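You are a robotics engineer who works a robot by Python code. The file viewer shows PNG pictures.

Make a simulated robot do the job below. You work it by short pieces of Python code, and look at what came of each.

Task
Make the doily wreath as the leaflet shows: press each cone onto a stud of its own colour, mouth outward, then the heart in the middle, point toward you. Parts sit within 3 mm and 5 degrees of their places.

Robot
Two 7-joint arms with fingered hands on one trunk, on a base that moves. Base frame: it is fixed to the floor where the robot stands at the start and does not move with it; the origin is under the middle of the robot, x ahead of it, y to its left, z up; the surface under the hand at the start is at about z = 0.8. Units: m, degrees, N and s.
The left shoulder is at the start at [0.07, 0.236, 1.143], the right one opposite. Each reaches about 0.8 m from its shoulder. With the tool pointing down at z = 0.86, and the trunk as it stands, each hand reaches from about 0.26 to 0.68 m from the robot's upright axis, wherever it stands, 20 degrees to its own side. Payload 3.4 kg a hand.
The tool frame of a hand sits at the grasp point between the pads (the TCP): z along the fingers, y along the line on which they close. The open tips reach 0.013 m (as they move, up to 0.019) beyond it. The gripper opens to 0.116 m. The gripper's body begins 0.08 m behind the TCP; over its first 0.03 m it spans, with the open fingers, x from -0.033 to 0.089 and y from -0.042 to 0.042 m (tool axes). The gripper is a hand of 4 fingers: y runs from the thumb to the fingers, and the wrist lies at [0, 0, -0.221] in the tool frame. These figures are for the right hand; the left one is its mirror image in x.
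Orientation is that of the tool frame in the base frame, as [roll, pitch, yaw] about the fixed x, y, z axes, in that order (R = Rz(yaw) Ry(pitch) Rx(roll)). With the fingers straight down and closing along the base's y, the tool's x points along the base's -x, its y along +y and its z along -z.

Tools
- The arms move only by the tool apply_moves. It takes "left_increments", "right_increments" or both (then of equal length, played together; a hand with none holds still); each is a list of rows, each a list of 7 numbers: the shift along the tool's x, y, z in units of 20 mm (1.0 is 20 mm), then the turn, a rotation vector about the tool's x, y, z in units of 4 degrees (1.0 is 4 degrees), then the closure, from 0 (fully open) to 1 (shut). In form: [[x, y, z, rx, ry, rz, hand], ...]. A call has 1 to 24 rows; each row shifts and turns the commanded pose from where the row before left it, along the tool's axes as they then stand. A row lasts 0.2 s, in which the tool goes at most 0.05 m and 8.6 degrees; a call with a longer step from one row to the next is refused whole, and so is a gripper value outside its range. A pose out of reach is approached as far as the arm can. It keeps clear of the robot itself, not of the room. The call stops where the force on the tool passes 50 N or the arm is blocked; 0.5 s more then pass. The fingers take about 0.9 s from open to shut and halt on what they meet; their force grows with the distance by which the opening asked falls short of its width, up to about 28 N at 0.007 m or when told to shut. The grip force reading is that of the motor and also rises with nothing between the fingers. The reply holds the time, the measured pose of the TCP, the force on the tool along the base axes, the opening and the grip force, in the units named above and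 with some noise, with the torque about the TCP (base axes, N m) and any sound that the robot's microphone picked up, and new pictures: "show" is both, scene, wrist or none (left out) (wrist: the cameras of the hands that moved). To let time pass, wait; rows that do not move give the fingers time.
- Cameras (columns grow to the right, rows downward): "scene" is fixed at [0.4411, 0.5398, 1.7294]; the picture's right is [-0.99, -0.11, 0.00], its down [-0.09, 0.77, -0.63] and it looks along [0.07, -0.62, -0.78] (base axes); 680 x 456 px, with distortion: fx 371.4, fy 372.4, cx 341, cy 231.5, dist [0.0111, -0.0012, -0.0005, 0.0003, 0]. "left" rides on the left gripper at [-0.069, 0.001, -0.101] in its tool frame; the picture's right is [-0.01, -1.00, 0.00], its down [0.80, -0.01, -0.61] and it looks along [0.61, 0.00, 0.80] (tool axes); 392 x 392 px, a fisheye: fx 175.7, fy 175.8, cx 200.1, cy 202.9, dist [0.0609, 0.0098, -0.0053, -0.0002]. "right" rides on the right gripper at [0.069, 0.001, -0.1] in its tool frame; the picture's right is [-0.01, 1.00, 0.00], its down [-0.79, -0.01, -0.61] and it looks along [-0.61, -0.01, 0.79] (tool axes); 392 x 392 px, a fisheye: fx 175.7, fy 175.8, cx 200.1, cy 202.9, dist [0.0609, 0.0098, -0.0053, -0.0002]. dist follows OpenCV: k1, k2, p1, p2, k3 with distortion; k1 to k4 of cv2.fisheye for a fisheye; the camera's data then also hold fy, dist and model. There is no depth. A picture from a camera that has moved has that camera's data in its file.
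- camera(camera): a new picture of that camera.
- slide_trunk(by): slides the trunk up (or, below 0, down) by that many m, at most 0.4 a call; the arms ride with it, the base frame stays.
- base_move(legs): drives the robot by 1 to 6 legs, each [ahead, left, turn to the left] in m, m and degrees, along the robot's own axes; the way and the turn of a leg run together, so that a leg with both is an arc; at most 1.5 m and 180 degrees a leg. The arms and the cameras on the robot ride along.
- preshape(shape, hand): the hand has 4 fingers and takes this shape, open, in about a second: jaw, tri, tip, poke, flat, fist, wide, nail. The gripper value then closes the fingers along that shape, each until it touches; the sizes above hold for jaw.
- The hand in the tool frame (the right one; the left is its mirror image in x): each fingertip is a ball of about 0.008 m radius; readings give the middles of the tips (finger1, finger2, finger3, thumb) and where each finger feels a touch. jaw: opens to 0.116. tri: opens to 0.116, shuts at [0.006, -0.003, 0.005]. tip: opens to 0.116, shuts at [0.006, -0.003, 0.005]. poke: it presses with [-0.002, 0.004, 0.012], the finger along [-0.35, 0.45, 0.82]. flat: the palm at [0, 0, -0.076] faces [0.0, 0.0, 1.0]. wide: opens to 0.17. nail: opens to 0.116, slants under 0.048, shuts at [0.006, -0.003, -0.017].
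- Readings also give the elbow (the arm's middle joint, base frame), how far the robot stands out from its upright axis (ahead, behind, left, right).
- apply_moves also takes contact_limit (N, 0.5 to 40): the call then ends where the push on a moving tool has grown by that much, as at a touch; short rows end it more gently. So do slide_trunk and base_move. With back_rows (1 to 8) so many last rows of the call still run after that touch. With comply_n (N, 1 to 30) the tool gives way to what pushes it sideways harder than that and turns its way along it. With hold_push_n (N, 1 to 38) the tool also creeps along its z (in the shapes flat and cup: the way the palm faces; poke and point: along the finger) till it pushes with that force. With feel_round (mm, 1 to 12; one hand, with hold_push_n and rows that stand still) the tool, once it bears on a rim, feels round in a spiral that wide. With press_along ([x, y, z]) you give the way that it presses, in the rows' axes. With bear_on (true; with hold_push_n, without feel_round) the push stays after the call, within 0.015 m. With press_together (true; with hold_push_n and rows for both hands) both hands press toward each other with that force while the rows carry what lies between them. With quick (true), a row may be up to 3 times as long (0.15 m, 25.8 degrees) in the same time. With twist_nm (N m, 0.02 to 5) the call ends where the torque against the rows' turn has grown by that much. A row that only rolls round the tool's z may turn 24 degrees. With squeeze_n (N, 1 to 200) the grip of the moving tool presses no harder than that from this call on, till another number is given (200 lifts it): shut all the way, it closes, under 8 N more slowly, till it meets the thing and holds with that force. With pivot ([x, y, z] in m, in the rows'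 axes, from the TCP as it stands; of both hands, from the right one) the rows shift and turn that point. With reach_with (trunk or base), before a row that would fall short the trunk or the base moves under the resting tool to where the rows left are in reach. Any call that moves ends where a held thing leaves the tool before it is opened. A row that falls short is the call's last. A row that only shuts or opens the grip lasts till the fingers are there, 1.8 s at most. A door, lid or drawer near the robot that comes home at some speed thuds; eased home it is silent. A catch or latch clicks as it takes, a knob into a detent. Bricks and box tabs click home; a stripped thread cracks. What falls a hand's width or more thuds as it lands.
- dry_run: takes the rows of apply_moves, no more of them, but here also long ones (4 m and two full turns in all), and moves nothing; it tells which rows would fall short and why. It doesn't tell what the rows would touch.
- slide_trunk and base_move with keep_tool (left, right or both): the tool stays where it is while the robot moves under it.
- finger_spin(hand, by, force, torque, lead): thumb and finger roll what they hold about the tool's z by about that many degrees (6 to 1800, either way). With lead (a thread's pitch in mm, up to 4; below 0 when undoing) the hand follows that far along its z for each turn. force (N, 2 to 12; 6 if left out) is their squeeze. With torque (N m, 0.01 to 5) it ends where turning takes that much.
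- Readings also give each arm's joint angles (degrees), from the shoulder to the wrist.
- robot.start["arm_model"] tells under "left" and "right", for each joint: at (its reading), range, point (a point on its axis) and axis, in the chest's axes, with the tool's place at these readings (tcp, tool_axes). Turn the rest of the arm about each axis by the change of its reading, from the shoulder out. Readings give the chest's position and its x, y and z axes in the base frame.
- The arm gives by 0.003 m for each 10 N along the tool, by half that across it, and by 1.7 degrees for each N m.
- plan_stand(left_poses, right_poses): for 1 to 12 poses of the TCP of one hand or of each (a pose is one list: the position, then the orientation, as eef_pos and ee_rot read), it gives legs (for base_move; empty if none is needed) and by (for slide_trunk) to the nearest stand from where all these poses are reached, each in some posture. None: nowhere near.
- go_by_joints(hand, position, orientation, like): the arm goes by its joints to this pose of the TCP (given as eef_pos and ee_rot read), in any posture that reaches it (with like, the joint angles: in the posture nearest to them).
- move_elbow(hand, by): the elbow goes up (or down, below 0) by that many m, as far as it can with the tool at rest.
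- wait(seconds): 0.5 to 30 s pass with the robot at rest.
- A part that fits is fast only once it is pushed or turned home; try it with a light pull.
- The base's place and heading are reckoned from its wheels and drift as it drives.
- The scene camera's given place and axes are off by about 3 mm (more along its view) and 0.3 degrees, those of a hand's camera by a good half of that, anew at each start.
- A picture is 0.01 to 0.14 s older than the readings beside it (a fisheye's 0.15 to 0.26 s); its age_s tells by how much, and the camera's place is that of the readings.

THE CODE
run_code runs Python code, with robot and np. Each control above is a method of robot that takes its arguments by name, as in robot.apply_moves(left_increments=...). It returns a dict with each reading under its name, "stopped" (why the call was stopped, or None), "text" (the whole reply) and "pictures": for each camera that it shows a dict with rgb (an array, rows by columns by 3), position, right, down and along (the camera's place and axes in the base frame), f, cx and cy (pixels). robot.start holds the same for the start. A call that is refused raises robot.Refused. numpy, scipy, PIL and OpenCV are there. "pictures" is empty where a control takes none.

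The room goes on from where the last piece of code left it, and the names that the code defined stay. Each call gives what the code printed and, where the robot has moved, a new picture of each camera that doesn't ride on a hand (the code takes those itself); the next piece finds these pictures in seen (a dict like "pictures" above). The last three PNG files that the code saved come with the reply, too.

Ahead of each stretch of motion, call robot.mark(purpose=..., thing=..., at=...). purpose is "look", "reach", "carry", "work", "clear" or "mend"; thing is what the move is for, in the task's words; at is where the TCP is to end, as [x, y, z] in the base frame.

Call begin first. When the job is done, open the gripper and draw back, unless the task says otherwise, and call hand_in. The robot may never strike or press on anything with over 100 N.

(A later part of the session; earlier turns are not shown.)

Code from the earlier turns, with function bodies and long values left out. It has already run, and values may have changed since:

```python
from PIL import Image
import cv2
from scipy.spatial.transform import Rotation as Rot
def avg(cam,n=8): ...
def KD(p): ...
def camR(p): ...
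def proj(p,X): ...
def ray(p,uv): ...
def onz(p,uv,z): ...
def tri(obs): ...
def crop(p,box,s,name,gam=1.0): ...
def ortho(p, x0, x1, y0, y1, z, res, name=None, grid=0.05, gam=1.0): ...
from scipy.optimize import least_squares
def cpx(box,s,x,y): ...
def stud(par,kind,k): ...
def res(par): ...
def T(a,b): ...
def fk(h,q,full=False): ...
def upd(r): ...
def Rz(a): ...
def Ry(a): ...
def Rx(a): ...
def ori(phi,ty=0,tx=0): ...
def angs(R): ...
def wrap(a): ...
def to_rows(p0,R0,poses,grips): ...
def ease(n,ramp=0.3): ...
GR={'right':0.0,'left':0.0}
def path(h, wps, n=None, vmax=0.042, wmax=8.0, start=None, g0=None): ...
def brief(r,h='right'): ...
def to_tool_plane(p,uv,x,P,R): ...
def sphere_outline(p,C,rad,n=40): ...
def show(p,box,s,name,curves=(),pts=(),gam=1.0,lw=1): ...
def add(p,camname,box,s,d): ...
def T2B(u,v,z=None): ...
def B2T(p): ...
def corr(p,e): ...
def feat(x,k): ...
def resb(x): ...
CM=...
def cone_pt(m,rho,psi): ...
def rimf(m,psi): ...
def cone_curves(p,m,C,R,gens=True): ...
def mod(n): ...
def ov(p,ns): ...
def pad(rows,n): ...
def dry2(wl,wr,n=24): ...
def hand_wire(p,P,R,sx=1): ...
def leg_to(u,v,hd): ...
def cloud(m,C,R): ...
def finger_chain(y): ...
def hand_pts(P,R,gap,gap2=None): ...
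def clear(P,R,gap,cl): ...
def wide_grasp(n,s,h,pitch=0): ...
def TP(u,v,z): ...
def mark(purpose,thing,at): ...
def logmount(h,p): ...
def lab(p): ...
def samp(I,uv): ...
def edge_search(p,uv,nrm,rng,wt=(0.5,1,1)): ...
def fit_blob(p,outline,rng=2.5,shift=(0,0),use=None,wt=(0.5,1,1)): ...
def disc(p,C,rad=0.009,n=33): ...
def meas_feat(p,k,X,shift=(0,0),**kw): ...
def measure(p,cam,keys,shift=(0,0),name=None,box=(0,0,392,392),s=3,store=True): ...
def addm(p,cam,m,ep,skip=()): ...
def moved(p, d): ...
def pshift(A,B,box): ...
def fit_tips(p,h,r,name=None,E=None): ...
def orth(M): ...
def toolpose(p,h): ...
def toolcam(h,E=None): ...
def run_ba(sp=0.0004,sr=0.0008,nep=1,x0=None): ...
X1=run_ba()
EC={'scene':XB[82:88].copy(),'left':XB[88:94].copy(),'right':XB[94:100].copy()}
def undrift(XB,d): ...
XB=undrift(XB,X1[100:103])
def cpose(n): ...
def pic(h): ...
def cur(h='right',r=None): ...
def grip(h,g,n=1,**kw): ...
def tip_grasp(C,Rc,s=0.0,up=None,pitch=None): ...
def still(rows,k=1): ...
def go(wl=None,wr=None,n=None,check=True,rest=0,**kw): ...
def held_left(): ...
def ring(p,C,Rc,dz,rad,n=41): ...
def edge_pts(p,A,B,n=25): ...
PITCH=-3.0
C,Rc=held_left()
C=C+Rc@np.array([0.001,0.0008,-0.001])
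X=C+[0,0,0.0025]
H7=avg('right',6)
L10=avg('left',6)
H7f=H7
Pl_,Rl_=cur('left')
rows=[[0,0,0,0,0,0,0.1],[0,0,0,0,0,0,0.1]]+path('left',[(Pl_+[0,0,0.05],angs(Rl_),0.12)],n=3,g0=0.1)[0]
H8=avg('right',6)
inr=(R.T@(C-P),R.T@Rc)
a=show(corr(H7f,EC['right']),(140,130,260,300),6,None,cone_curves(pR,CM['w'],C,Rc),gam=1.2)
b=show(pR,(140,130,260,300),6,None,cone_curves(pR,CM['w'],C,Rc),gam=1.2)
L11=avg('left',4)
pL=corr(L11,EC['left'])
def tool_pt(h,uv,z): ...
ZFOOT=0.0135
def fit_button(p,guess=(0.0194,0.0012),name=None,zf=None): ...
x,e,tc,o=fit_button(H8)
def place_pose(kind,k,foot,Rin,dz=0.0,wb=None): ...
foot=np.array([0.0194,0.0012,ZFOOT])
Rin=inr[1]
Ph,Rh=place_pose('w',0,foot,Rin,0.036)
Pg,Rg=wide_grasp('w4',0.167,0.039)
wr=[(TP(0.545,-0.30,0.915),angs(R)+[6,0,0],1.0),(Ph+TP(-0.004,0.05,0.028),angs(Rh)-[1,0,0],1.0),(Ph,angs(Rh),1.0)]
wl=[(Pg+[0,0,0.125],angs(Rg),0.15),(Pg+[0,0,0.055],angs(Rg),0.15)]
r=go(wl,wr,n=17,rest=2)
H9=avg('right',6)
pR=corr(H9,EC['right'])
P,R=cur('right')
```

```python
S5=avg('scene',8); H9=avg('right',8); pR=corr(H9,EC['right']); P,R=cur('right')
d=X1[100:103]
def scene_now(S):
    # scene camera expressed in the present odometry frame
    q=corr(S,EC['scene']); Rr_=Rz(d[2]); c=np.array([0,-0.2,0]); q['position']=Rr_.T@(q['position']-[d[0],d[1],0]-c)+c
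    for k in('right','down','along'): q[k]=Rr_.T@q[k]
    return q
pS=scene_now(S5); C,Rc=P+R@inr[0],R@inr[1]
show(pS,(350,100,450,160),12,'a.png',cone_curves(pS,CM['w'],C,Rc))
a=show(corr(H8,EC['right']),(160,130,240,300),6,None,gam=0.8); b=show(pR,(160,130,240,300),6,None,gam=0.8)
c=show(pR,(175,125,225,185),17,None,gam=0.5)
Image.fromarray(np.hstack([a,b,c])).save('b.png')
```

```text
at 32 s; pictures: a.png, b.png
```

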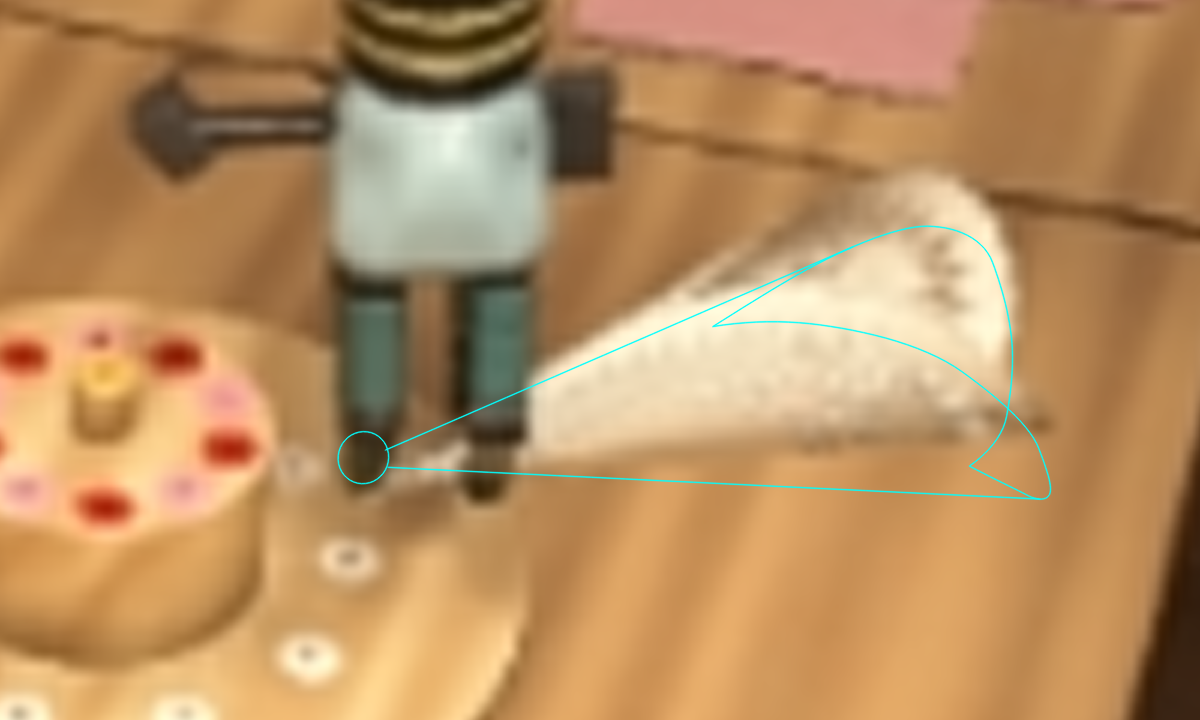

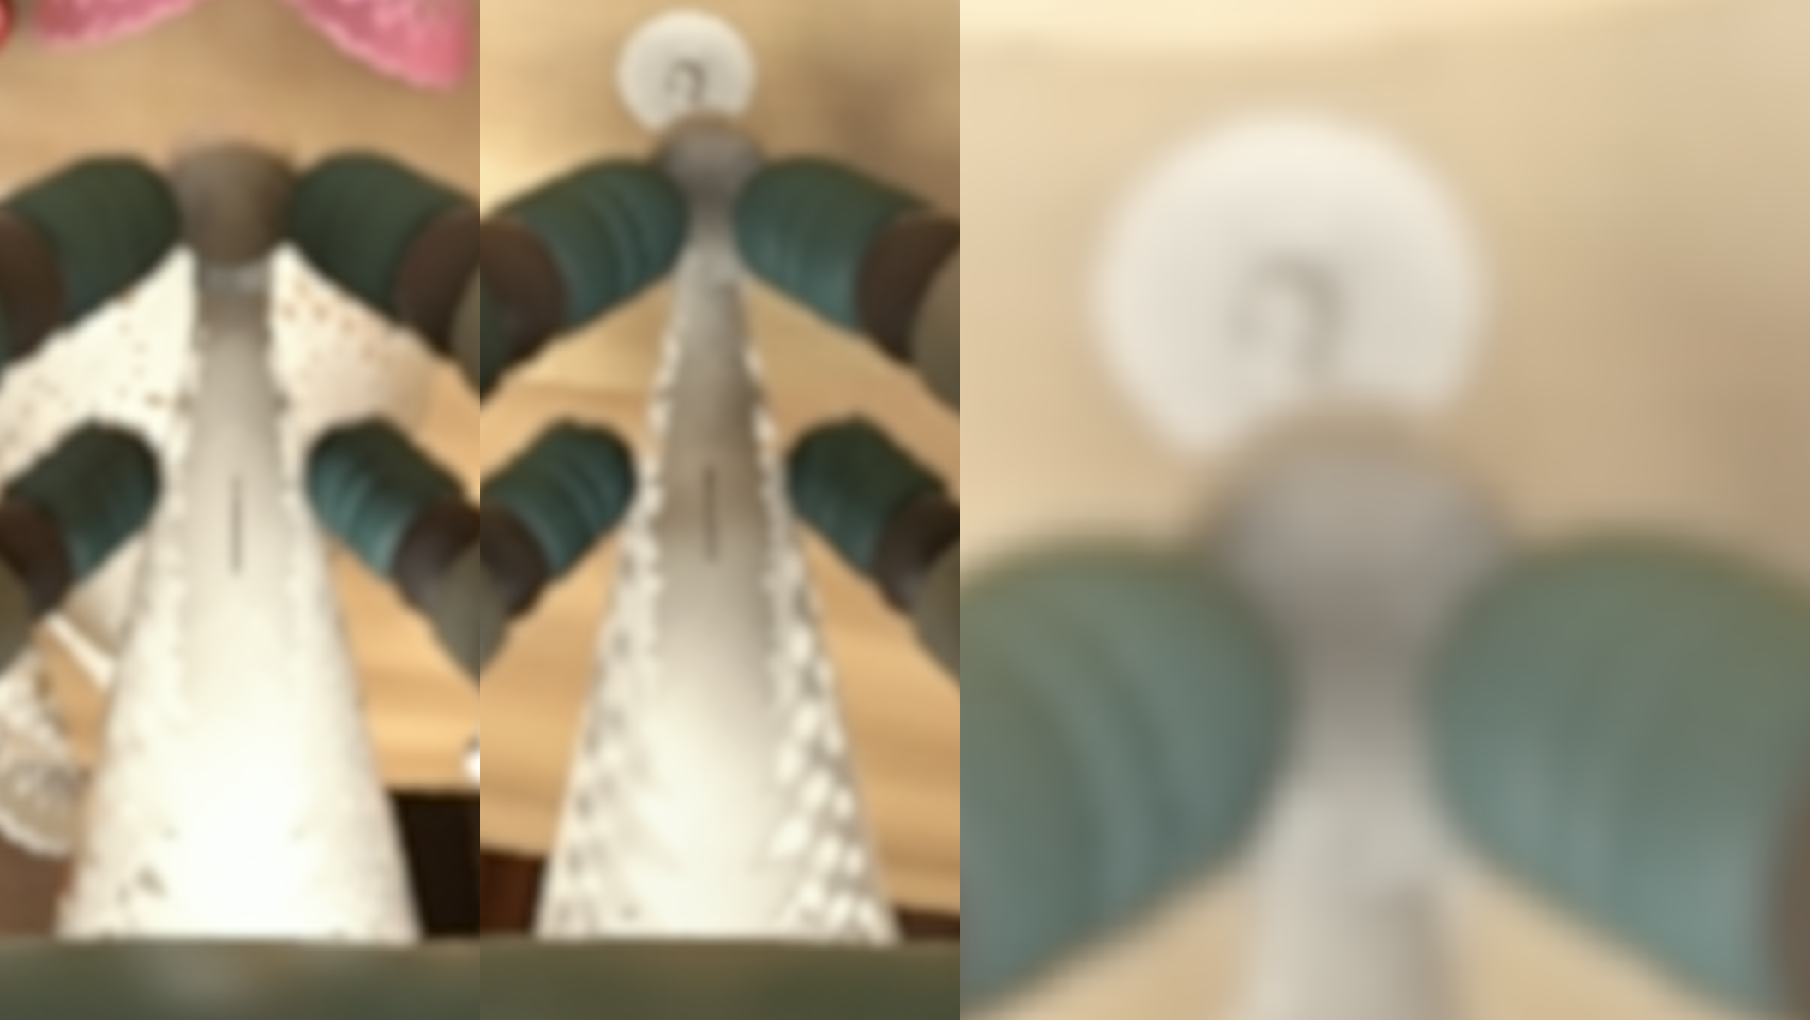

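```python
def sil_points(p,m,C,R,excl=None):
    # returns (rho fraction, psi) of outer-silhouette samples and their image normals
    ps=np.linspace(-180,180,91); fr=np.linspace(0.05,1,12)
    G=proj(p,(C+cone_pt(m,np.outer(fr,rimf(m,ps)),np.tile(ps,(12,1)))@R.T).reshape(-1,3)).reshape(12,91,2)
    H,W=p['rgb'].shape[:2]; K=4; mask=np.zeros((H*K,W*K),np.uint8)
    Q=np.round(((G+0.5)*K-0.5)).astype(np.int32)
    for i in range(11):
        for j in range(90): cv2.fillConvexPoly(mask,np.array([Q[i,j],Q[i+1,j],Q[i+1,j+1],Q[i,j+1]]),1)
    cand=[]
    pr=np.linspace(-178,178,120); uv=proj(p,C+cone_pt(m,rimf(m,pr),pr)@R.T); cand.append((np.ones(120),pr,uv,np.gradient(uv,axis=0)))
    o=R.T@(p['position']-C)-np.array([m['ax'],0,m['az']]); pf=np.linspace(-180,180,1441)
    dd=cone_pt(m,np.ones_like(pf),pf)-np.array([m['ax'],0,m['az']]); f=np.cross(dd,np.gradient(dd,axis=0))@o
    for i in np.where(np.sign(f[1:])!=np.sign(f[:-1]))[0]:
        ff=np.linspace(0.16,0.97,40); pp=np.full(40,pf[i]); uv=proj(p,C+cone_pt(m,ff*rimf(m,pp),pp)@R.T); cand.append((ff,pp,uv,np.gradient(uv,axis=0)))
    F,Pp,UV,TG=[np.concatenate([c[i] for c in cand]) for i in range(4)]
    N=np.c_[TG[:,1],-TG[:,0]]; N/=np.linalg.norm(N,axis=1)[:,None]+1e-12
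    def at(q):
        q=np.round((q+0.5)*K-0.5).astype(int); return mask[np.clip(q[:,1],0,H*K-1),np.clip(q[:,0],0,W*K-1)]
    a,b=at(UV+0.9*N),at(UV-0.9*N); N[a>b]*=-1; ok=(a!=b)&(UV[:,0]>4)&(UV[:,1]>4)&(UV[:,0]<W-5)&(UV[:,1]<H-5)
    if excl is not None: ok&=~excl(UV)
    return F[ok],Pp[ok],N[ok]
def coneness(p,col):
    L=lab(p); a,b=L[...,1],L[...,2]; key='_cn'+col
    if key not in p or p.get(key+'id')!=id(p['rgb']):
        if col=='w': v=-np.hypot(a*1.5,b)/(L[...,0]+16)*100
        else: v=(a-0.45*b)/(L[...,0]+16)*100
        p[key]=v[...,None].astype(np.float32); p[key+'id']=id(p['rgb'])
    return p[key]
def cone_edges(p,col,uv,N,rng):
    t=np.arange(-rng-1,rng+1+1e-6,0.25); q=uv[:,None]+t[None,:,None]*N[:,None]
    v=samp(coneness(p,col),q)[...,0]; Lm=samp(lab(p)[...,:1],q)[...,0]
    g=v[:,:-8]-v[:,8:]; tt=t[4:-4]; k=np.clip(g.argmax(1),1,len(tt)-2); i=np.arange(len(uv))
    a,b,c=g[i,k-1],g[i,k],g[i,k+1]; off=np.clip(0.5*(a-c)/np.minimum(a-2*b+c,-1e-9),-1,1)
    ok=(g.argmax(1)>0)&(g.argmax(1)<len(tt)-1)&(b>5)&(Lm.min(1)>DARK)
    return tt[k]+0.25*off,np.where(ok,np.minimum(b/12,1),0)
DARK=22
def fit_cone(views,col,C,R,sig=(0.003,0.003,0.003,3,3,3),rng=(5,3,2,1.5),piv=(0,0,0),extra=None,m=None,name=None,boxes=None):
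    m=m or mod(col); piv=np.array(piv,float); sig=np.array(sig,float); x=np.zeros(6+len(views))
    def pose(x):
        Rn=R@Rot.from_rotvec(np.radians(x[3:6])).as_matrix(); return C+R@(piv+x[:3])-Rn@piv,Rn
    for rg in rng:
        Cn,Rn=pose(x); D=[]
        for vi,(p,ex) in enumerate(views):
            F,Pp,N=sil_points(p,m,Cn,Rn,ex); X=cone_pt(m,F*rimf(m,Pp),Pp); uv=proj(p,Cn+X@Rn.T)+x[6+vi]*N
            dd,w=cone_edges(p,col[0],uv,N,rg); k=w>0; D.append((p,X[k],N[k],(uv+dd[:,None]*N)[k],w[k]))
        def f(x):
            Cn,Rn=pose(x); r=[(((proj(p,Cn+X@Rn.T)-t)*N).sum(1)+x[6+vi])*w/0.8 for vi,(p,X,N,t,w) in enumerate(D) if len(X)]
            e=np.concatenate(r); e=np.sign(e)*np.sqrt(np.log1p(e**2))
            return np.r_[e,x[:6]/sig,x[6:]/0.5,extra(Cn,Rn) if extra else []]
        s=least_squares(f,x,x_scale=np.r_[sig,np.full(len(views),0.5)]); x=s.x
    Cn,Rn=pose(x); cov=np.sqrt(np.diag(np.linalg.inv(s.jac.T@s.jac)))
    print('fit mm',(x[:3]*1e3).round(1),'deg',x[3:6].round(1),'grow',x[6:].round(1),'sd',(cov[:3]*1e3).round(1),cov[3:6].round(1),'n',[len(q[1]) for q in D])
    if name:
        ims=[]
        for (p,X,N,t,w) in D:
            cs=cone_curves(p,m,Cn,Rn); allp=np.vstack(cs); lo=np.maximum(allp.min(0)-12,0); hi=np.minimum(allp.max(0)+12,[p['rgb'].shape[1],p['rgb'].shape[0]])
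            sc=int(max(2,min(12,800//(hi-lo).max()))); im=show(p,(*lo,*hi),sc,None,cs,[t] if len(t) else [])
            ims.append(np.pad(im,((0,max(0,830-im.shape[0])),(0,6),(0,0)))[:830])
        Image.fromarray(np.hstack(ims)).save(name)
    return Cn,Rn
handex=lambda uv:uv[:,1]>280
C,Rc=P+R@inr[0],R@inr[1]
piv=np.array([0.038,0,0.0064]); Rc2=Rc@Ry(-8); C2=C+Rc@piv-Rc2@piv
uvs=proj(pS,C2)[0]
Cn,Rn=fit_cone([(pR,handex),(pS,lambda uv:uv[:,0]<395.5)],'w',C2,Rc2,sig=(0.001,0.002,0.0015,3,3,2),piv=piv,name='a.png')
print((R.T@(Cn-P)).round(4),Rot.from_matrix(Rn).as_euler('ZYX',degrees=True).round(1))
```

```text
fit mm [-2.  -0.9  1.5] deg [-2.3 -2.6 -1.5] grow [ 0.4 -0.4] sd [0.5 0.3 1. ] [1.6 0.6 0.6] n [31, 114]
[0.0201 0.0022 0.015 ] [-175.4  -10.6   -2.2]
at 32 s; pictures: a.png
```

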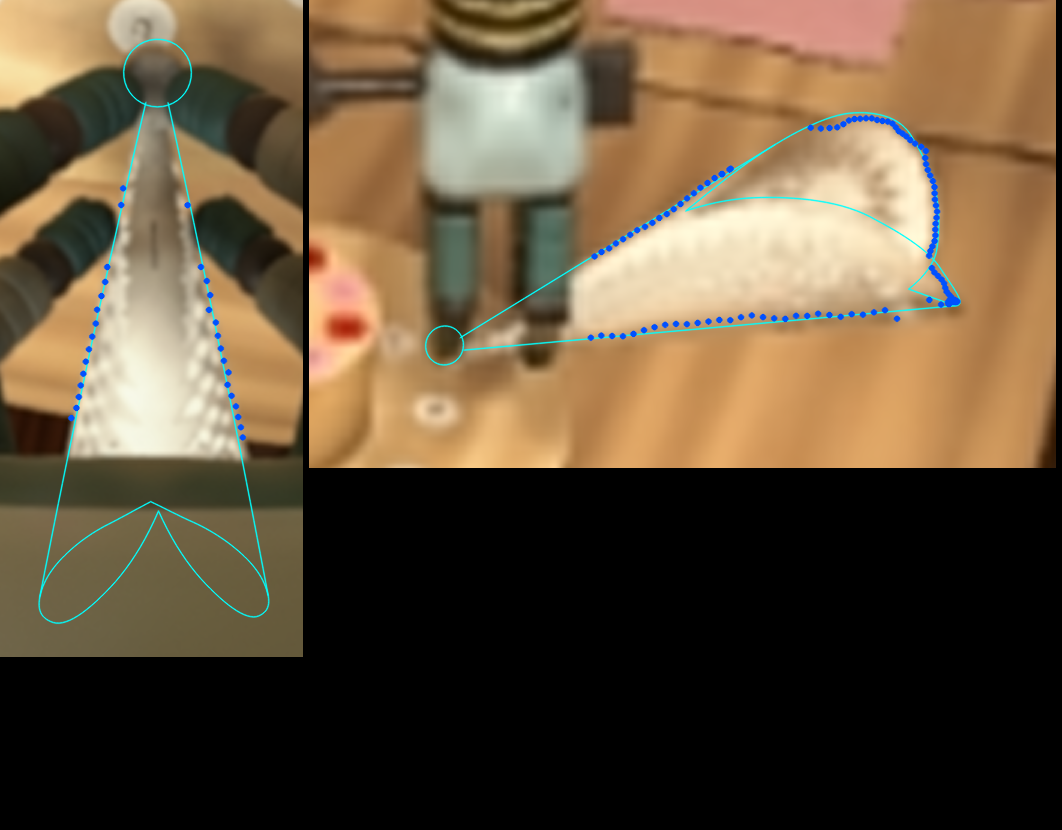

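```python
def vis_studs(p,wb,keys,maxv=195):
    out=[]
    for k in keys:
        X=stud(wb,{'S':'w','U':'u','C':'c'}[k[0]],int(k[1:])); o=disc(p,X,0.0095)
        if (np.hypot(o[:,0]-196,o[:,1]-196)>196).any() or o[:,1].min()<2: continue
        if k[0]=='S':
            t=(wb[6]-X[2])/(p['position'][2]-X[2]); q=X+t*(p['position']-X)
            if np.hypot(q[0]-wb[0],q[1]-wb[1])<0.056: continue
        if o[:,1].mean()>maxv: continue
        out.append(k)
    return out
def fit_wreath(p,keys=None,wb=None,name=None,free=False,maxv=160,rng0=7):
    wb=(XB[74:82] if wb is None else wb).copy(); w0=wb.copy()
    keys=vis_studs(p,wb,keys or [f'U{i}' for i in range(10)]+[f'S{i}' for i in range(10)],maxv)
    kk=lambda k:({'S':'w','U':'u','C':'c'}[k[0]],int(k[1:]))
    def mk(x):
        w=w0.copy(); w[0]+=x[0];w[1]+=x[1];w[2]+=x[3];w[[4,6,7]]+=x[2]
        if free: w[3]+=x[4];w[5]+=x[5];w[4]+=x[6]
        return w
    sig=np.array([0.005,0.005,0.002,1.0]+([0.001]*3 if free else [])); x=np.zeros(len(sig))
    for rg in (rng0,3,2):
        wb=mk(x); M=[]
        for k in keys:
            X=stud(wb,*kk(k)); o=disc(p,X,0.0095,41); d_,e=fit_blob(p,o,rng=rg); M.append((k,proj(p,X)[0]+d_[:2],e,d_[2],o+d_[:2]))
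        G=[m_ for m_ in M if m_[2]<0.3 and abs(m_[3])<1.3] or M
        def f(x):
            w=mk(x); e=((proj(p,[stud(w,*kk(m_[0])) for m_ in G])-np.array([m_[1] for m_ in G]))/0.4).ravel()
            return np.r_[np.sign(e)*np.sqrt(2*np.log1p(e**2/2)),x/sig]
        x=least_squares(f,x,x_scale=sig).x
    wb=mk(x); e=proj(p,[stud(wb,*kk(m_[0])) for m_ in G])-np.array([m_[1] for m_ in G])
    print('wreath shift',(x*[1e3,1e3,1e3,1,1e3,1e3,1e3][:len(x)]).round(2),'used',[m_[0] for m_ in G],'res',np.hypot(*e.T).round(1))
    if name: show(p,(40,0,360,230),4,name,[disc(p,stud(wb,*kk(k)),0.0095) for k in keys])
    return wb
wb=fit_wreath(pR,free=True,name='a.png'); print(wb.round(4))
tc=dict(toolcam('right')); tc['rgb']=H9['rgb']; tc.pop('_lab',None)
Rin=R.T@Rn
for zf in (0.0175,0.019):
    top=tool_pt('right',(197.9,159.6),zf-0.007); print(zf,top.round(4))
top=tool_pt('right',(198.0,160.0),0.0115); F=top+Rin@np.array([0,0,-0.007])
show(tc,(175,125,225,185),17,'b.png',[ring(tc,top,Rin,0,0.008),(ring(tc,F,Rin,0,0.008),(255,0,255))],gam=0.5)
```

```text
wreath shift [-1.21  2.58  0.86  0.03  0.37  0.29  0.42] used ['U0', 'U1', 'U2', 'U9', 'S0', 'S1', 'S2', 'S9'] res [0.1 0.1 0.  0.2 0.1 0.  0.2 0. ]
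[  0.5053  -0.62   167.9944   0.0827   0.8078   0.0425   0.8611   0.8805]
0.0175 [0.0207 0.0014 0.0105]
0.019 [0.0201 0.0014 0.012 ]
at 32 s; pictures: a.png, b.png
```

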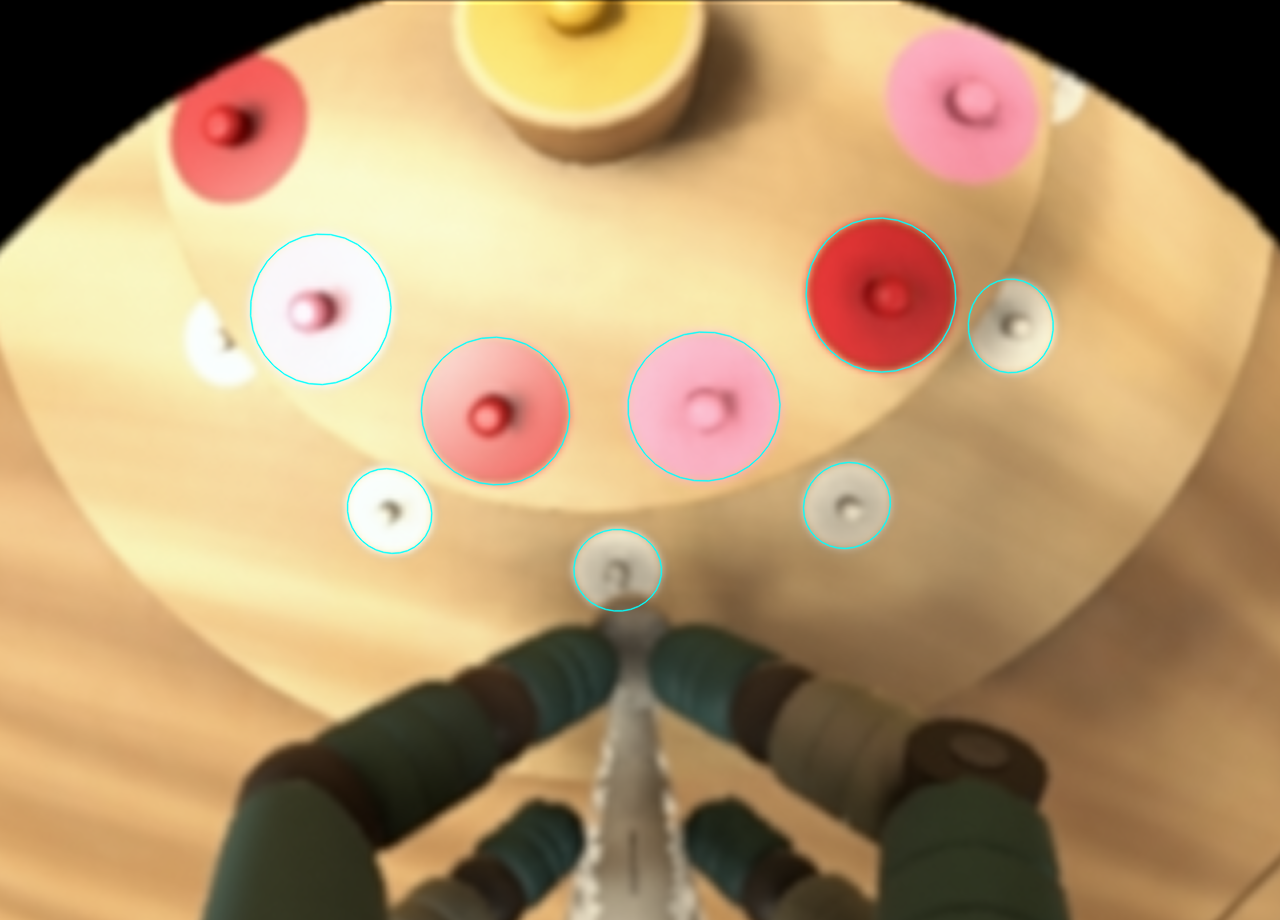

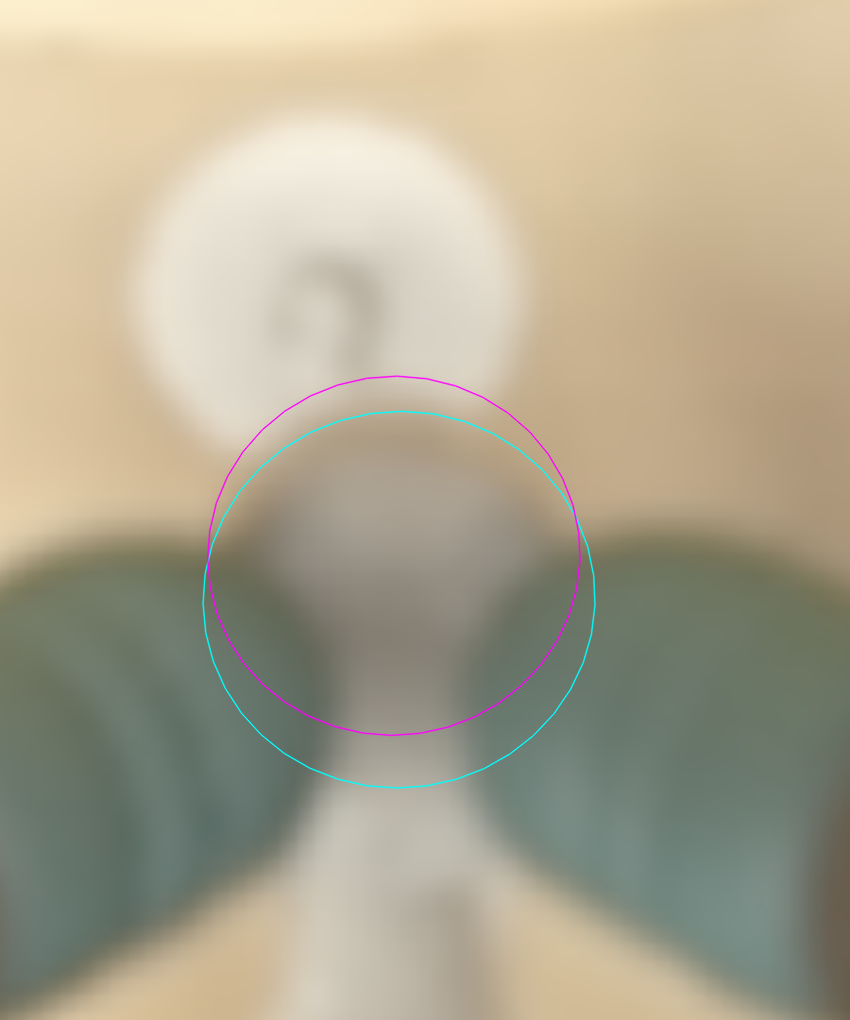

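```python
XB[74:82]=wb
Rin=R.T@Rz(-175.2)@Ry(-9.5)@Rx(-1.5)
top=tool_pt('right',(197.9,161.3),0.012); foot=top+Rin@np.array([0,0,-0.007]); print(foot.round(4))
Pp,Rp=place_pose('w',0,foot,Rin,0.005); print(Pp,angs(Rp))
mark('carry','white cone',Pp-[0,0,0.005])
r=go(None,[(Pp,angs(Rp),1.0)],n=6,rest=2); brief(r)
H10=avg('right',6); S6=avg('scene',6); pR=corr(H10,EC['right']); P,R=cur('right'); print((P-Pp).round(4))
wb=fit_wreath(pR)
F=P+R@foot; print('foot-stud',(F-stud(wb,'w',0)).round(4))
show(pR,(165,120,235,190),14,'a.png',[disc(pR,stud(wb,'w',0),0.0095),(ring(pR,F,R@Rin,0,0.008),(255,0,255)),(ring(pR,F,R@Rin,0.007,0.008),(255,255,0))],gam=0.6)
pS=scene_now(S6); show(pS,(350,100,450,170),12,'b.png',cone_curves(pS,CM['w'],F+R@Rin@[0,0,0.004],R@Rin))
```

```text
[0.018  0.0012 0.019 ]
[ 0.40298317 -0.62956129  0.82957765] [ 7.66921762  6.48751265 -1.65918047]
t 33.9 stopped None pos [0.4034, -0.6297, 0.8296] ang [ 7.3  6.4 -1.6] F [-0.1, -0.4, 0.7] T [0.02, -0.03, 0.02] gap 0.0128 gf 4.6
   tips [[0.0191, 0.0085, 0.0021], [-0.0189, 0.0178, 0.0034], [-0.0184, -0.0167, 0.004], [0.0176, -0.0077, 0.0032]] q [78.4, 108.7, -97.2, 121.2, 80.1, -66.7, 105.4] base [0.0144, -0.2092, 8.1]
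   >> right_mean force: [0.48, -0.18, 0.32]
   >> right_touch: [-, [-0.0196, 0.011, 0.0042], [-0.0201, -0.0113, 0.0039], [0.0174, -0.0062, 0.0094]]
   >> right joints allow a turn about the tool's z of: [60.0, -270.0]
[ 0.0006  0.001  -0.0005]
wreath shift [ 1.47 -1.21 -0.3  -0.04] used ['U0', 'U1', 'U2', 'U9', 'S1', 'S2', 'S8', 'S9'] res [0.1 0.  0.2 0.1 0.2 0.1 0.2 0.1]
foot-stud [-0.0009  0.002   0.0048]
at 34 s; pictures: scene, a.png, b.png
```

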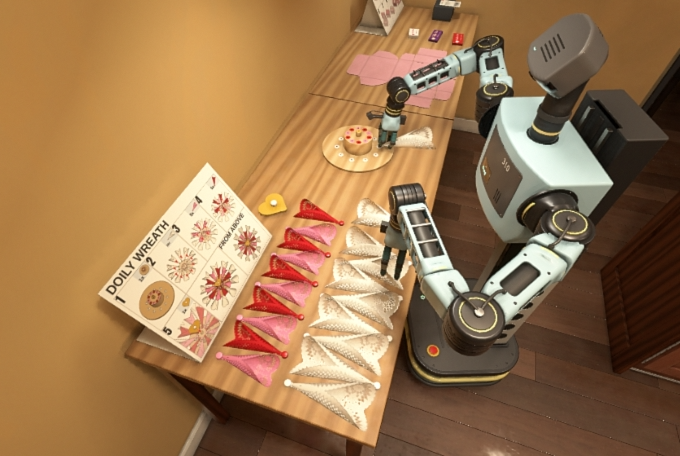

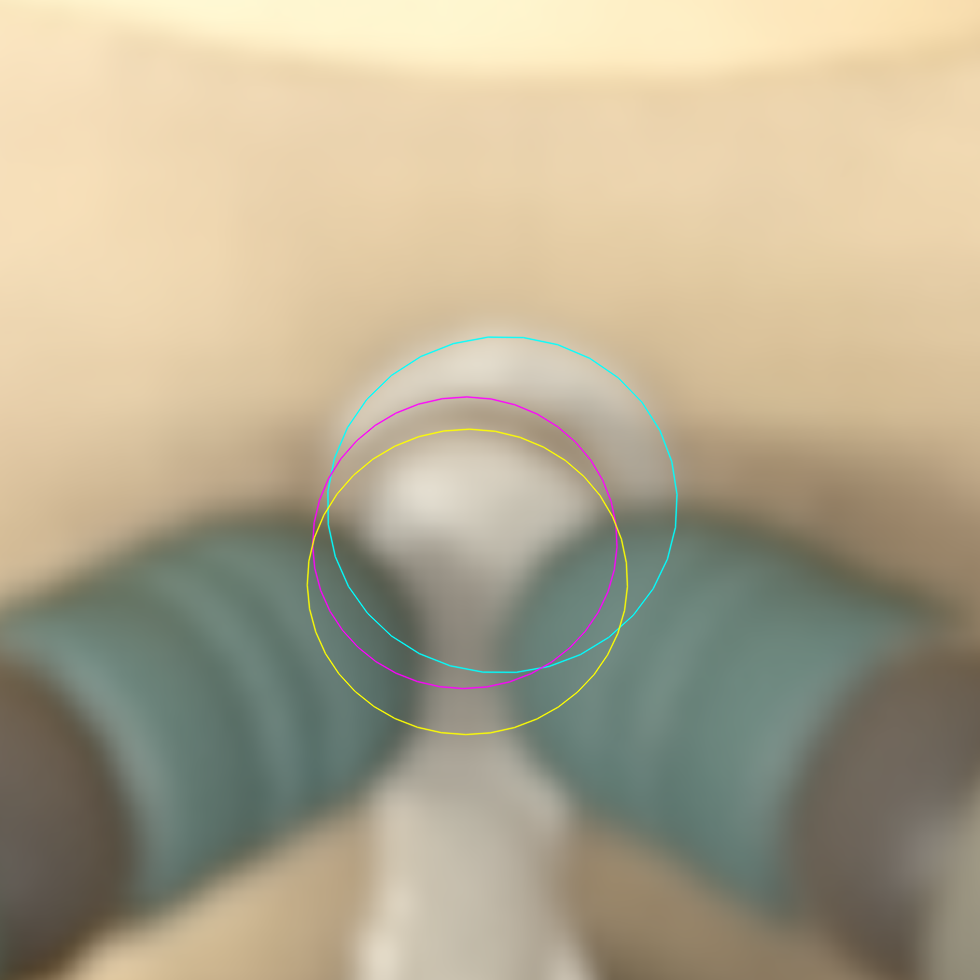

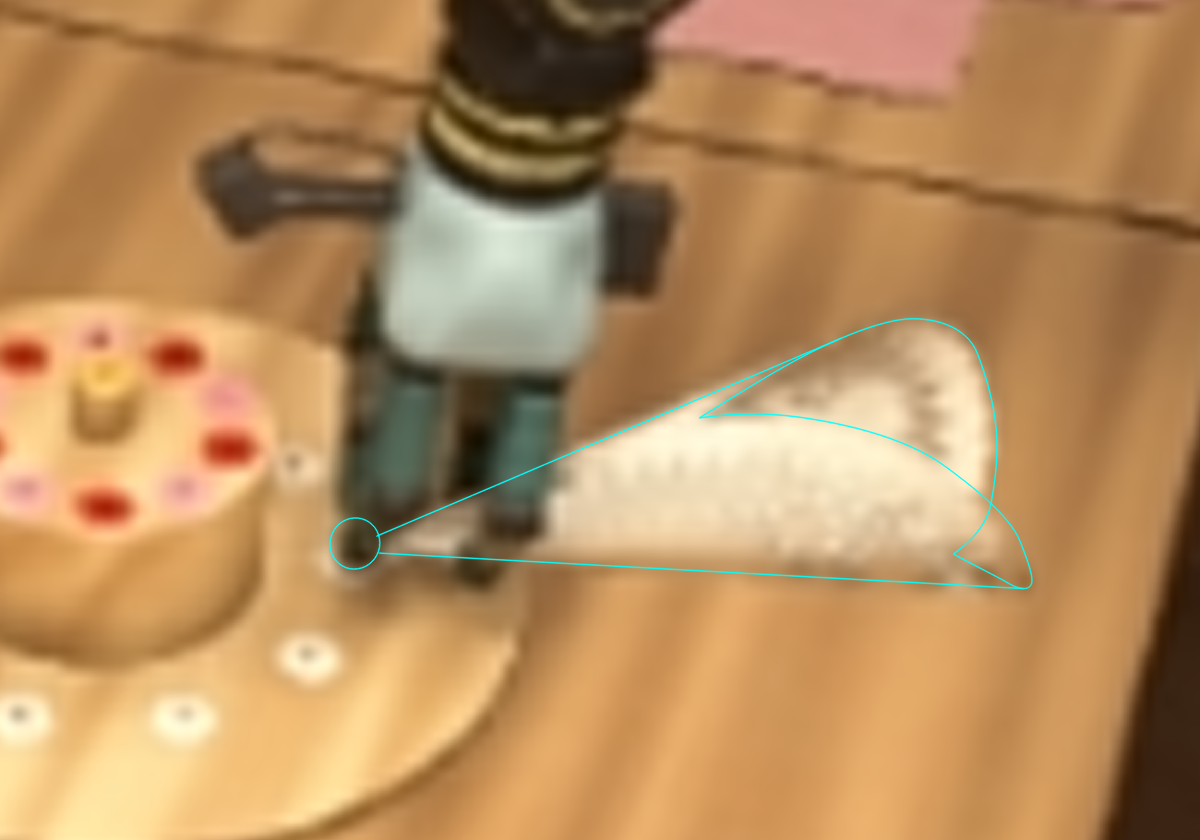

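```python
def shift_rows(h,dlist,g):
    P,R=cur(h); return [[*map(float,R.T@np.array(d_)/0.02),0,0,0,g] for d_ in dlist]
e=stud(wb,'w',0)-F
rows=shift_rows('right',[[e[0]*0.8,e[1]*0.8,-0.0012],[e[0]*0.2,e[1]*0.2,-0.0012]],1.0)
r=upd(robot.apply_moves(right_increments=rows)); brief(r)
H=avg('right',3); pR=corr(H,EC['right']); P,R=cur('right'); wb2=fit_wreath(pR); F=P+R@foot; print('foot-stud',(F-stud(wb2,'w',0)).round(4))
mark('work','white cone',P-[0,0,0.003])
r=upd(robot.apply_moves(right_increments=[[0,0,0,0,0,0,1.0]]*6,hold_push_n=5,press_along=[float(v) for v in R.T@np.array([0,0,-1.])])); brief(r)
H11=avg('right',6); S7=avg('scene',6); pR=corr(H11,EC['right']); P,R=cur('right')
wb2=fit_wreath(pR); F=P+R@foot; print('foot-stud',(F-stud(wb2,'w',0)).round(4))
show(pR,(165,120,235,190),14,'a.png',[disc(pR,stud(wb2,'w',0),0.0095),(ring(pR,F,R@Rin,0,0.008),(255,0,255))],gam=0.6)
pS=scene_now(S7); show(pS,(350,100,450,170),12,'b.png',cone_curves(pS,CM['w'],stud(wb2,'w',0)+[0,0,0.004],Rz(wb2[2]+18)))
```

```text
t 34.8 stopped None pos [0.4041, -0.632, 0.8261] ang [ 7.3  6.4 -1.6] F [0.2, 0.2, 0.1] T [-0.02, -0.03, -0.01] gap 0.0128 gf 3.9
   tips [[0.0182, 0.0107, 0.003], [-0.0189, 0.0178, 0.0034], [-0.0184, -0.0167, 0.004], [0.0179, -0.0091, 0.0032]] q [78.2, 108.4, -97.4, 120.5, 80.2, -66.2, 105.0] base [0.0144, -0.2092, 8.1]
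   >> right_touch: [-, [-0.0205, 0.0109, 0.005], [-0.0203, -0.0113, 0.0029], -]
   >> right joints allow a turn about the tool's z of: [60.0, -270.0]
wreath shift [-0.46 -2.02 -0.56 -0.04] used ['U0', 'U1', 'U2', 'U9', 'S1', 'S2', 'S8', 'S9'] res [0.2 0.1 0.1 0.2 0.  0.2 0.2 0.1]
foot-stud [0.0005 0.0001 0.0031]
t 36.3 stopped None pos [0.404, -0.6317, 0.8249] ang [ 7.3  6.4 -1.6] F [1.4, 0.6, 4.0] T [0.02, -0.02, 0.05] gap 0.0133 gf 8.0
   tips [[0.0187, 0.009, 0.0026], [-0.0189, 0.0178, 0.0034], [-0.0198, -0.0155, 0.0041], [0.0182, -0.0078, 0.0022]] q [78.0, 108.1, -97.6, 120.3, 80.0, -65.8, 105.1] base [0.0144, -0.2092, 8.1]
   >> right_mean force: [0.63, 0.23, 3.37]
   >> right_touch: [[0.0181, 0.0085, 0.0115], [-0.0203, 0.0112, 0.0039], [-0.0194, -0.011, 0.004], [0.018, -0.0074, 0.0117]]
   >> right joints allow a turn about the tool's z of: [60.0, -270.0]
   >> heard: snap
wreath shift [ 0.91 -0.46  0.92  0.01] used ['U0', 'U1', 'U2', 'U9', 'S1', 'S8', 'S9'] res [0.1 0.1 0.2 0.2 0.2 0.1 0.2]
foot-stud [0.0006 0.0003 0.0003]
at 36 s; pictures: scene, a.png, b.png
```

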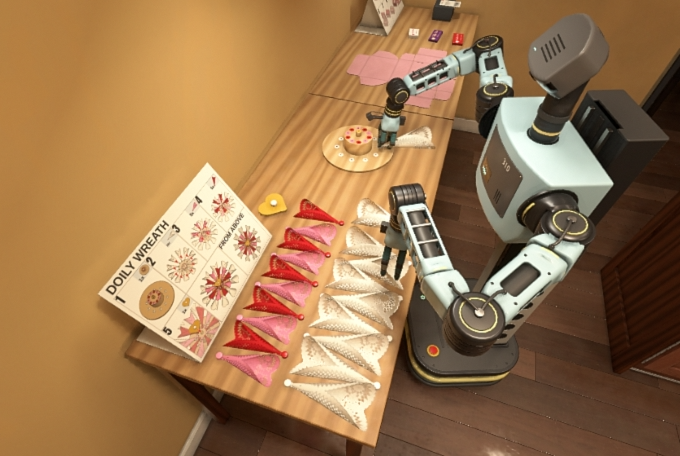

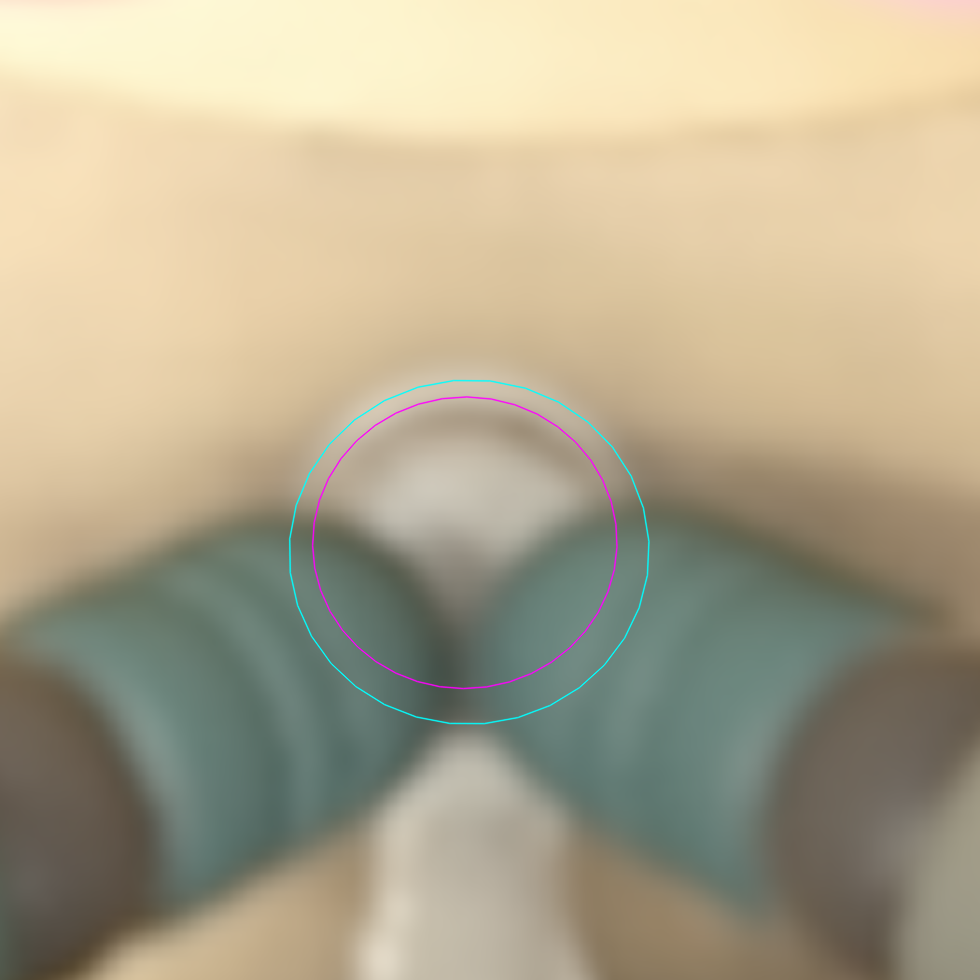

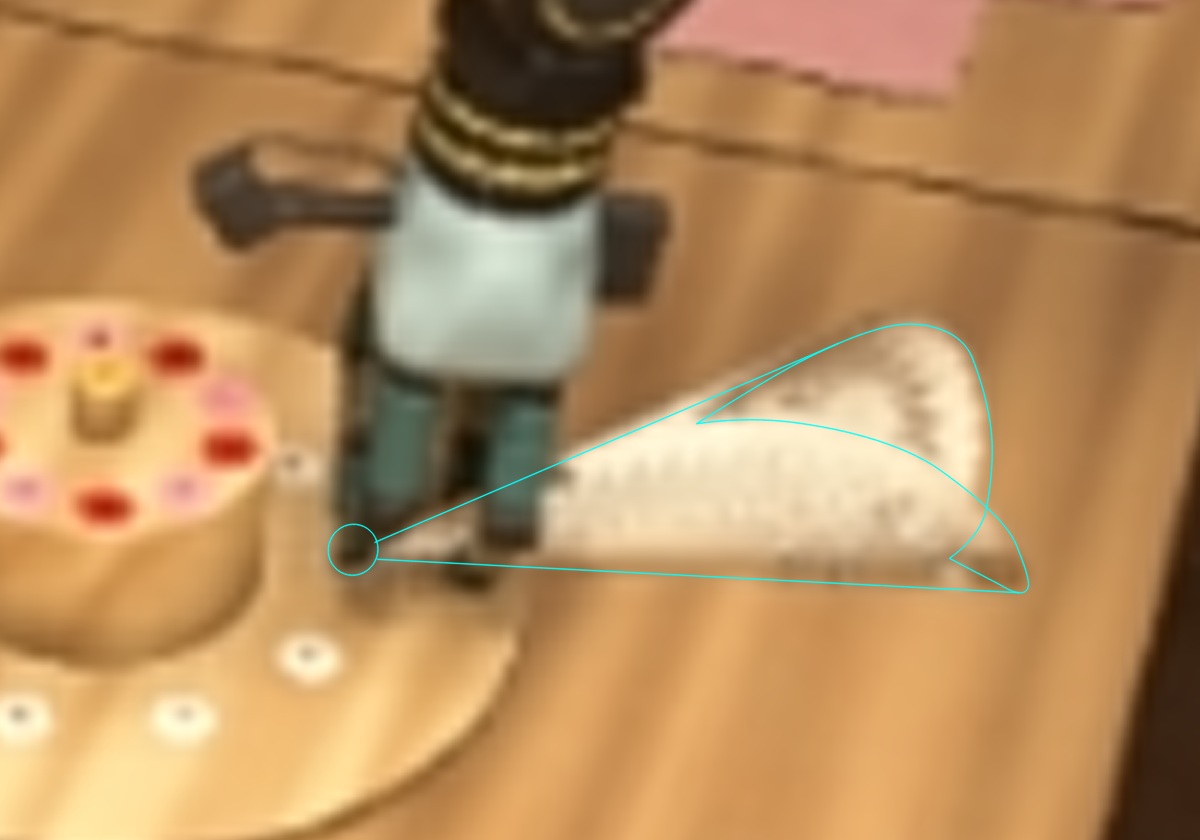

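```python
P,R=cur('right')
mark('clear','white cone',P+[0,0,0.08])
rows=shift_rows('right',[[0,0,0.0008],[0,0,0.0],[0,0,0.002]],0.68)
rows+=path('right',[(P+[0,0,0.085],[angs(R)[0]-1,0,0],0.68)],n=5,start=(P+[0,0,0.0028],R),g0=0.68)[0]
r=upd(robot.apply_moves(right_increments=still(rows,1))); GR['right']=0.68; brief(r)
H12=avg('right',5); S8=avg('scene',6); pR=corr(H12,EC['right']); wb2=fit_wreath(pR,maxv=140)
def seat(kind,k,wb=None):
    wb=XB[74:82] if wb is None else wb
    return stud(wb,kind,k)+[0,0,0.004],Rz(wb[2]+36*k+(18 if kind=='w' else 0))
C,Rc=seat('w',0,wb2)
show(pR,(120,60,280,300),5,'a.png',cone_curves(pR,CM['w'],C,Rc))
pS=scene_now(S8)
Cn,Rn=fit_cone([(pR,handex),(pS,None)],'w',C,Rc,sig=(0.0007,0.0007,0.0007,3,3,3),name='b.png')
```

```text
t 39.5 stopped None pos [0.4037, -0.6331, 0.9077] ang [6.7 0.2 0.2] F [0.3, -0.8, -0.3] T [0.01, -0.04, 0.02] gap 0.0378 gf 0.1
   tips [[0.0194, 0.0263, 0.0038], [-0.0193, 0.0271, 0.0032], [-0.0185, -0.0264, 0.0053], [0.0182, -0.0277, 0.0047]] q [81.7, 106.9, -84.3, 118.0, 91.1, -86.6, 102.7] base [0.0144, -0.2092, 8.1]
   >> right joints allow a turn about the tool's z of: [60.0, -270.0]
wreath shift [ 0.51 -1.54 -1.27 -0.09] used ['U0', 'U1', 'U2', 'U3', 'U8', 'U9', 'S0', 'S1', 'S2', 'S3', 'S7', 'S8', 'S9'] res [0.1 0.1 0.1 0.1 0.2 0.1 1.8 0.1 0.1 0.2 0.1 0.  0.2]
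fit mm [-2.  -0.3  0.6] deg [-1.  -2.5  0.7] grow [ 0.6 -0.4] sd [0.4 0.3 0.6] [0.7 0.3 0.3] n [88, 141]
at 39 s; pictures: scene, a.png, b.png
```

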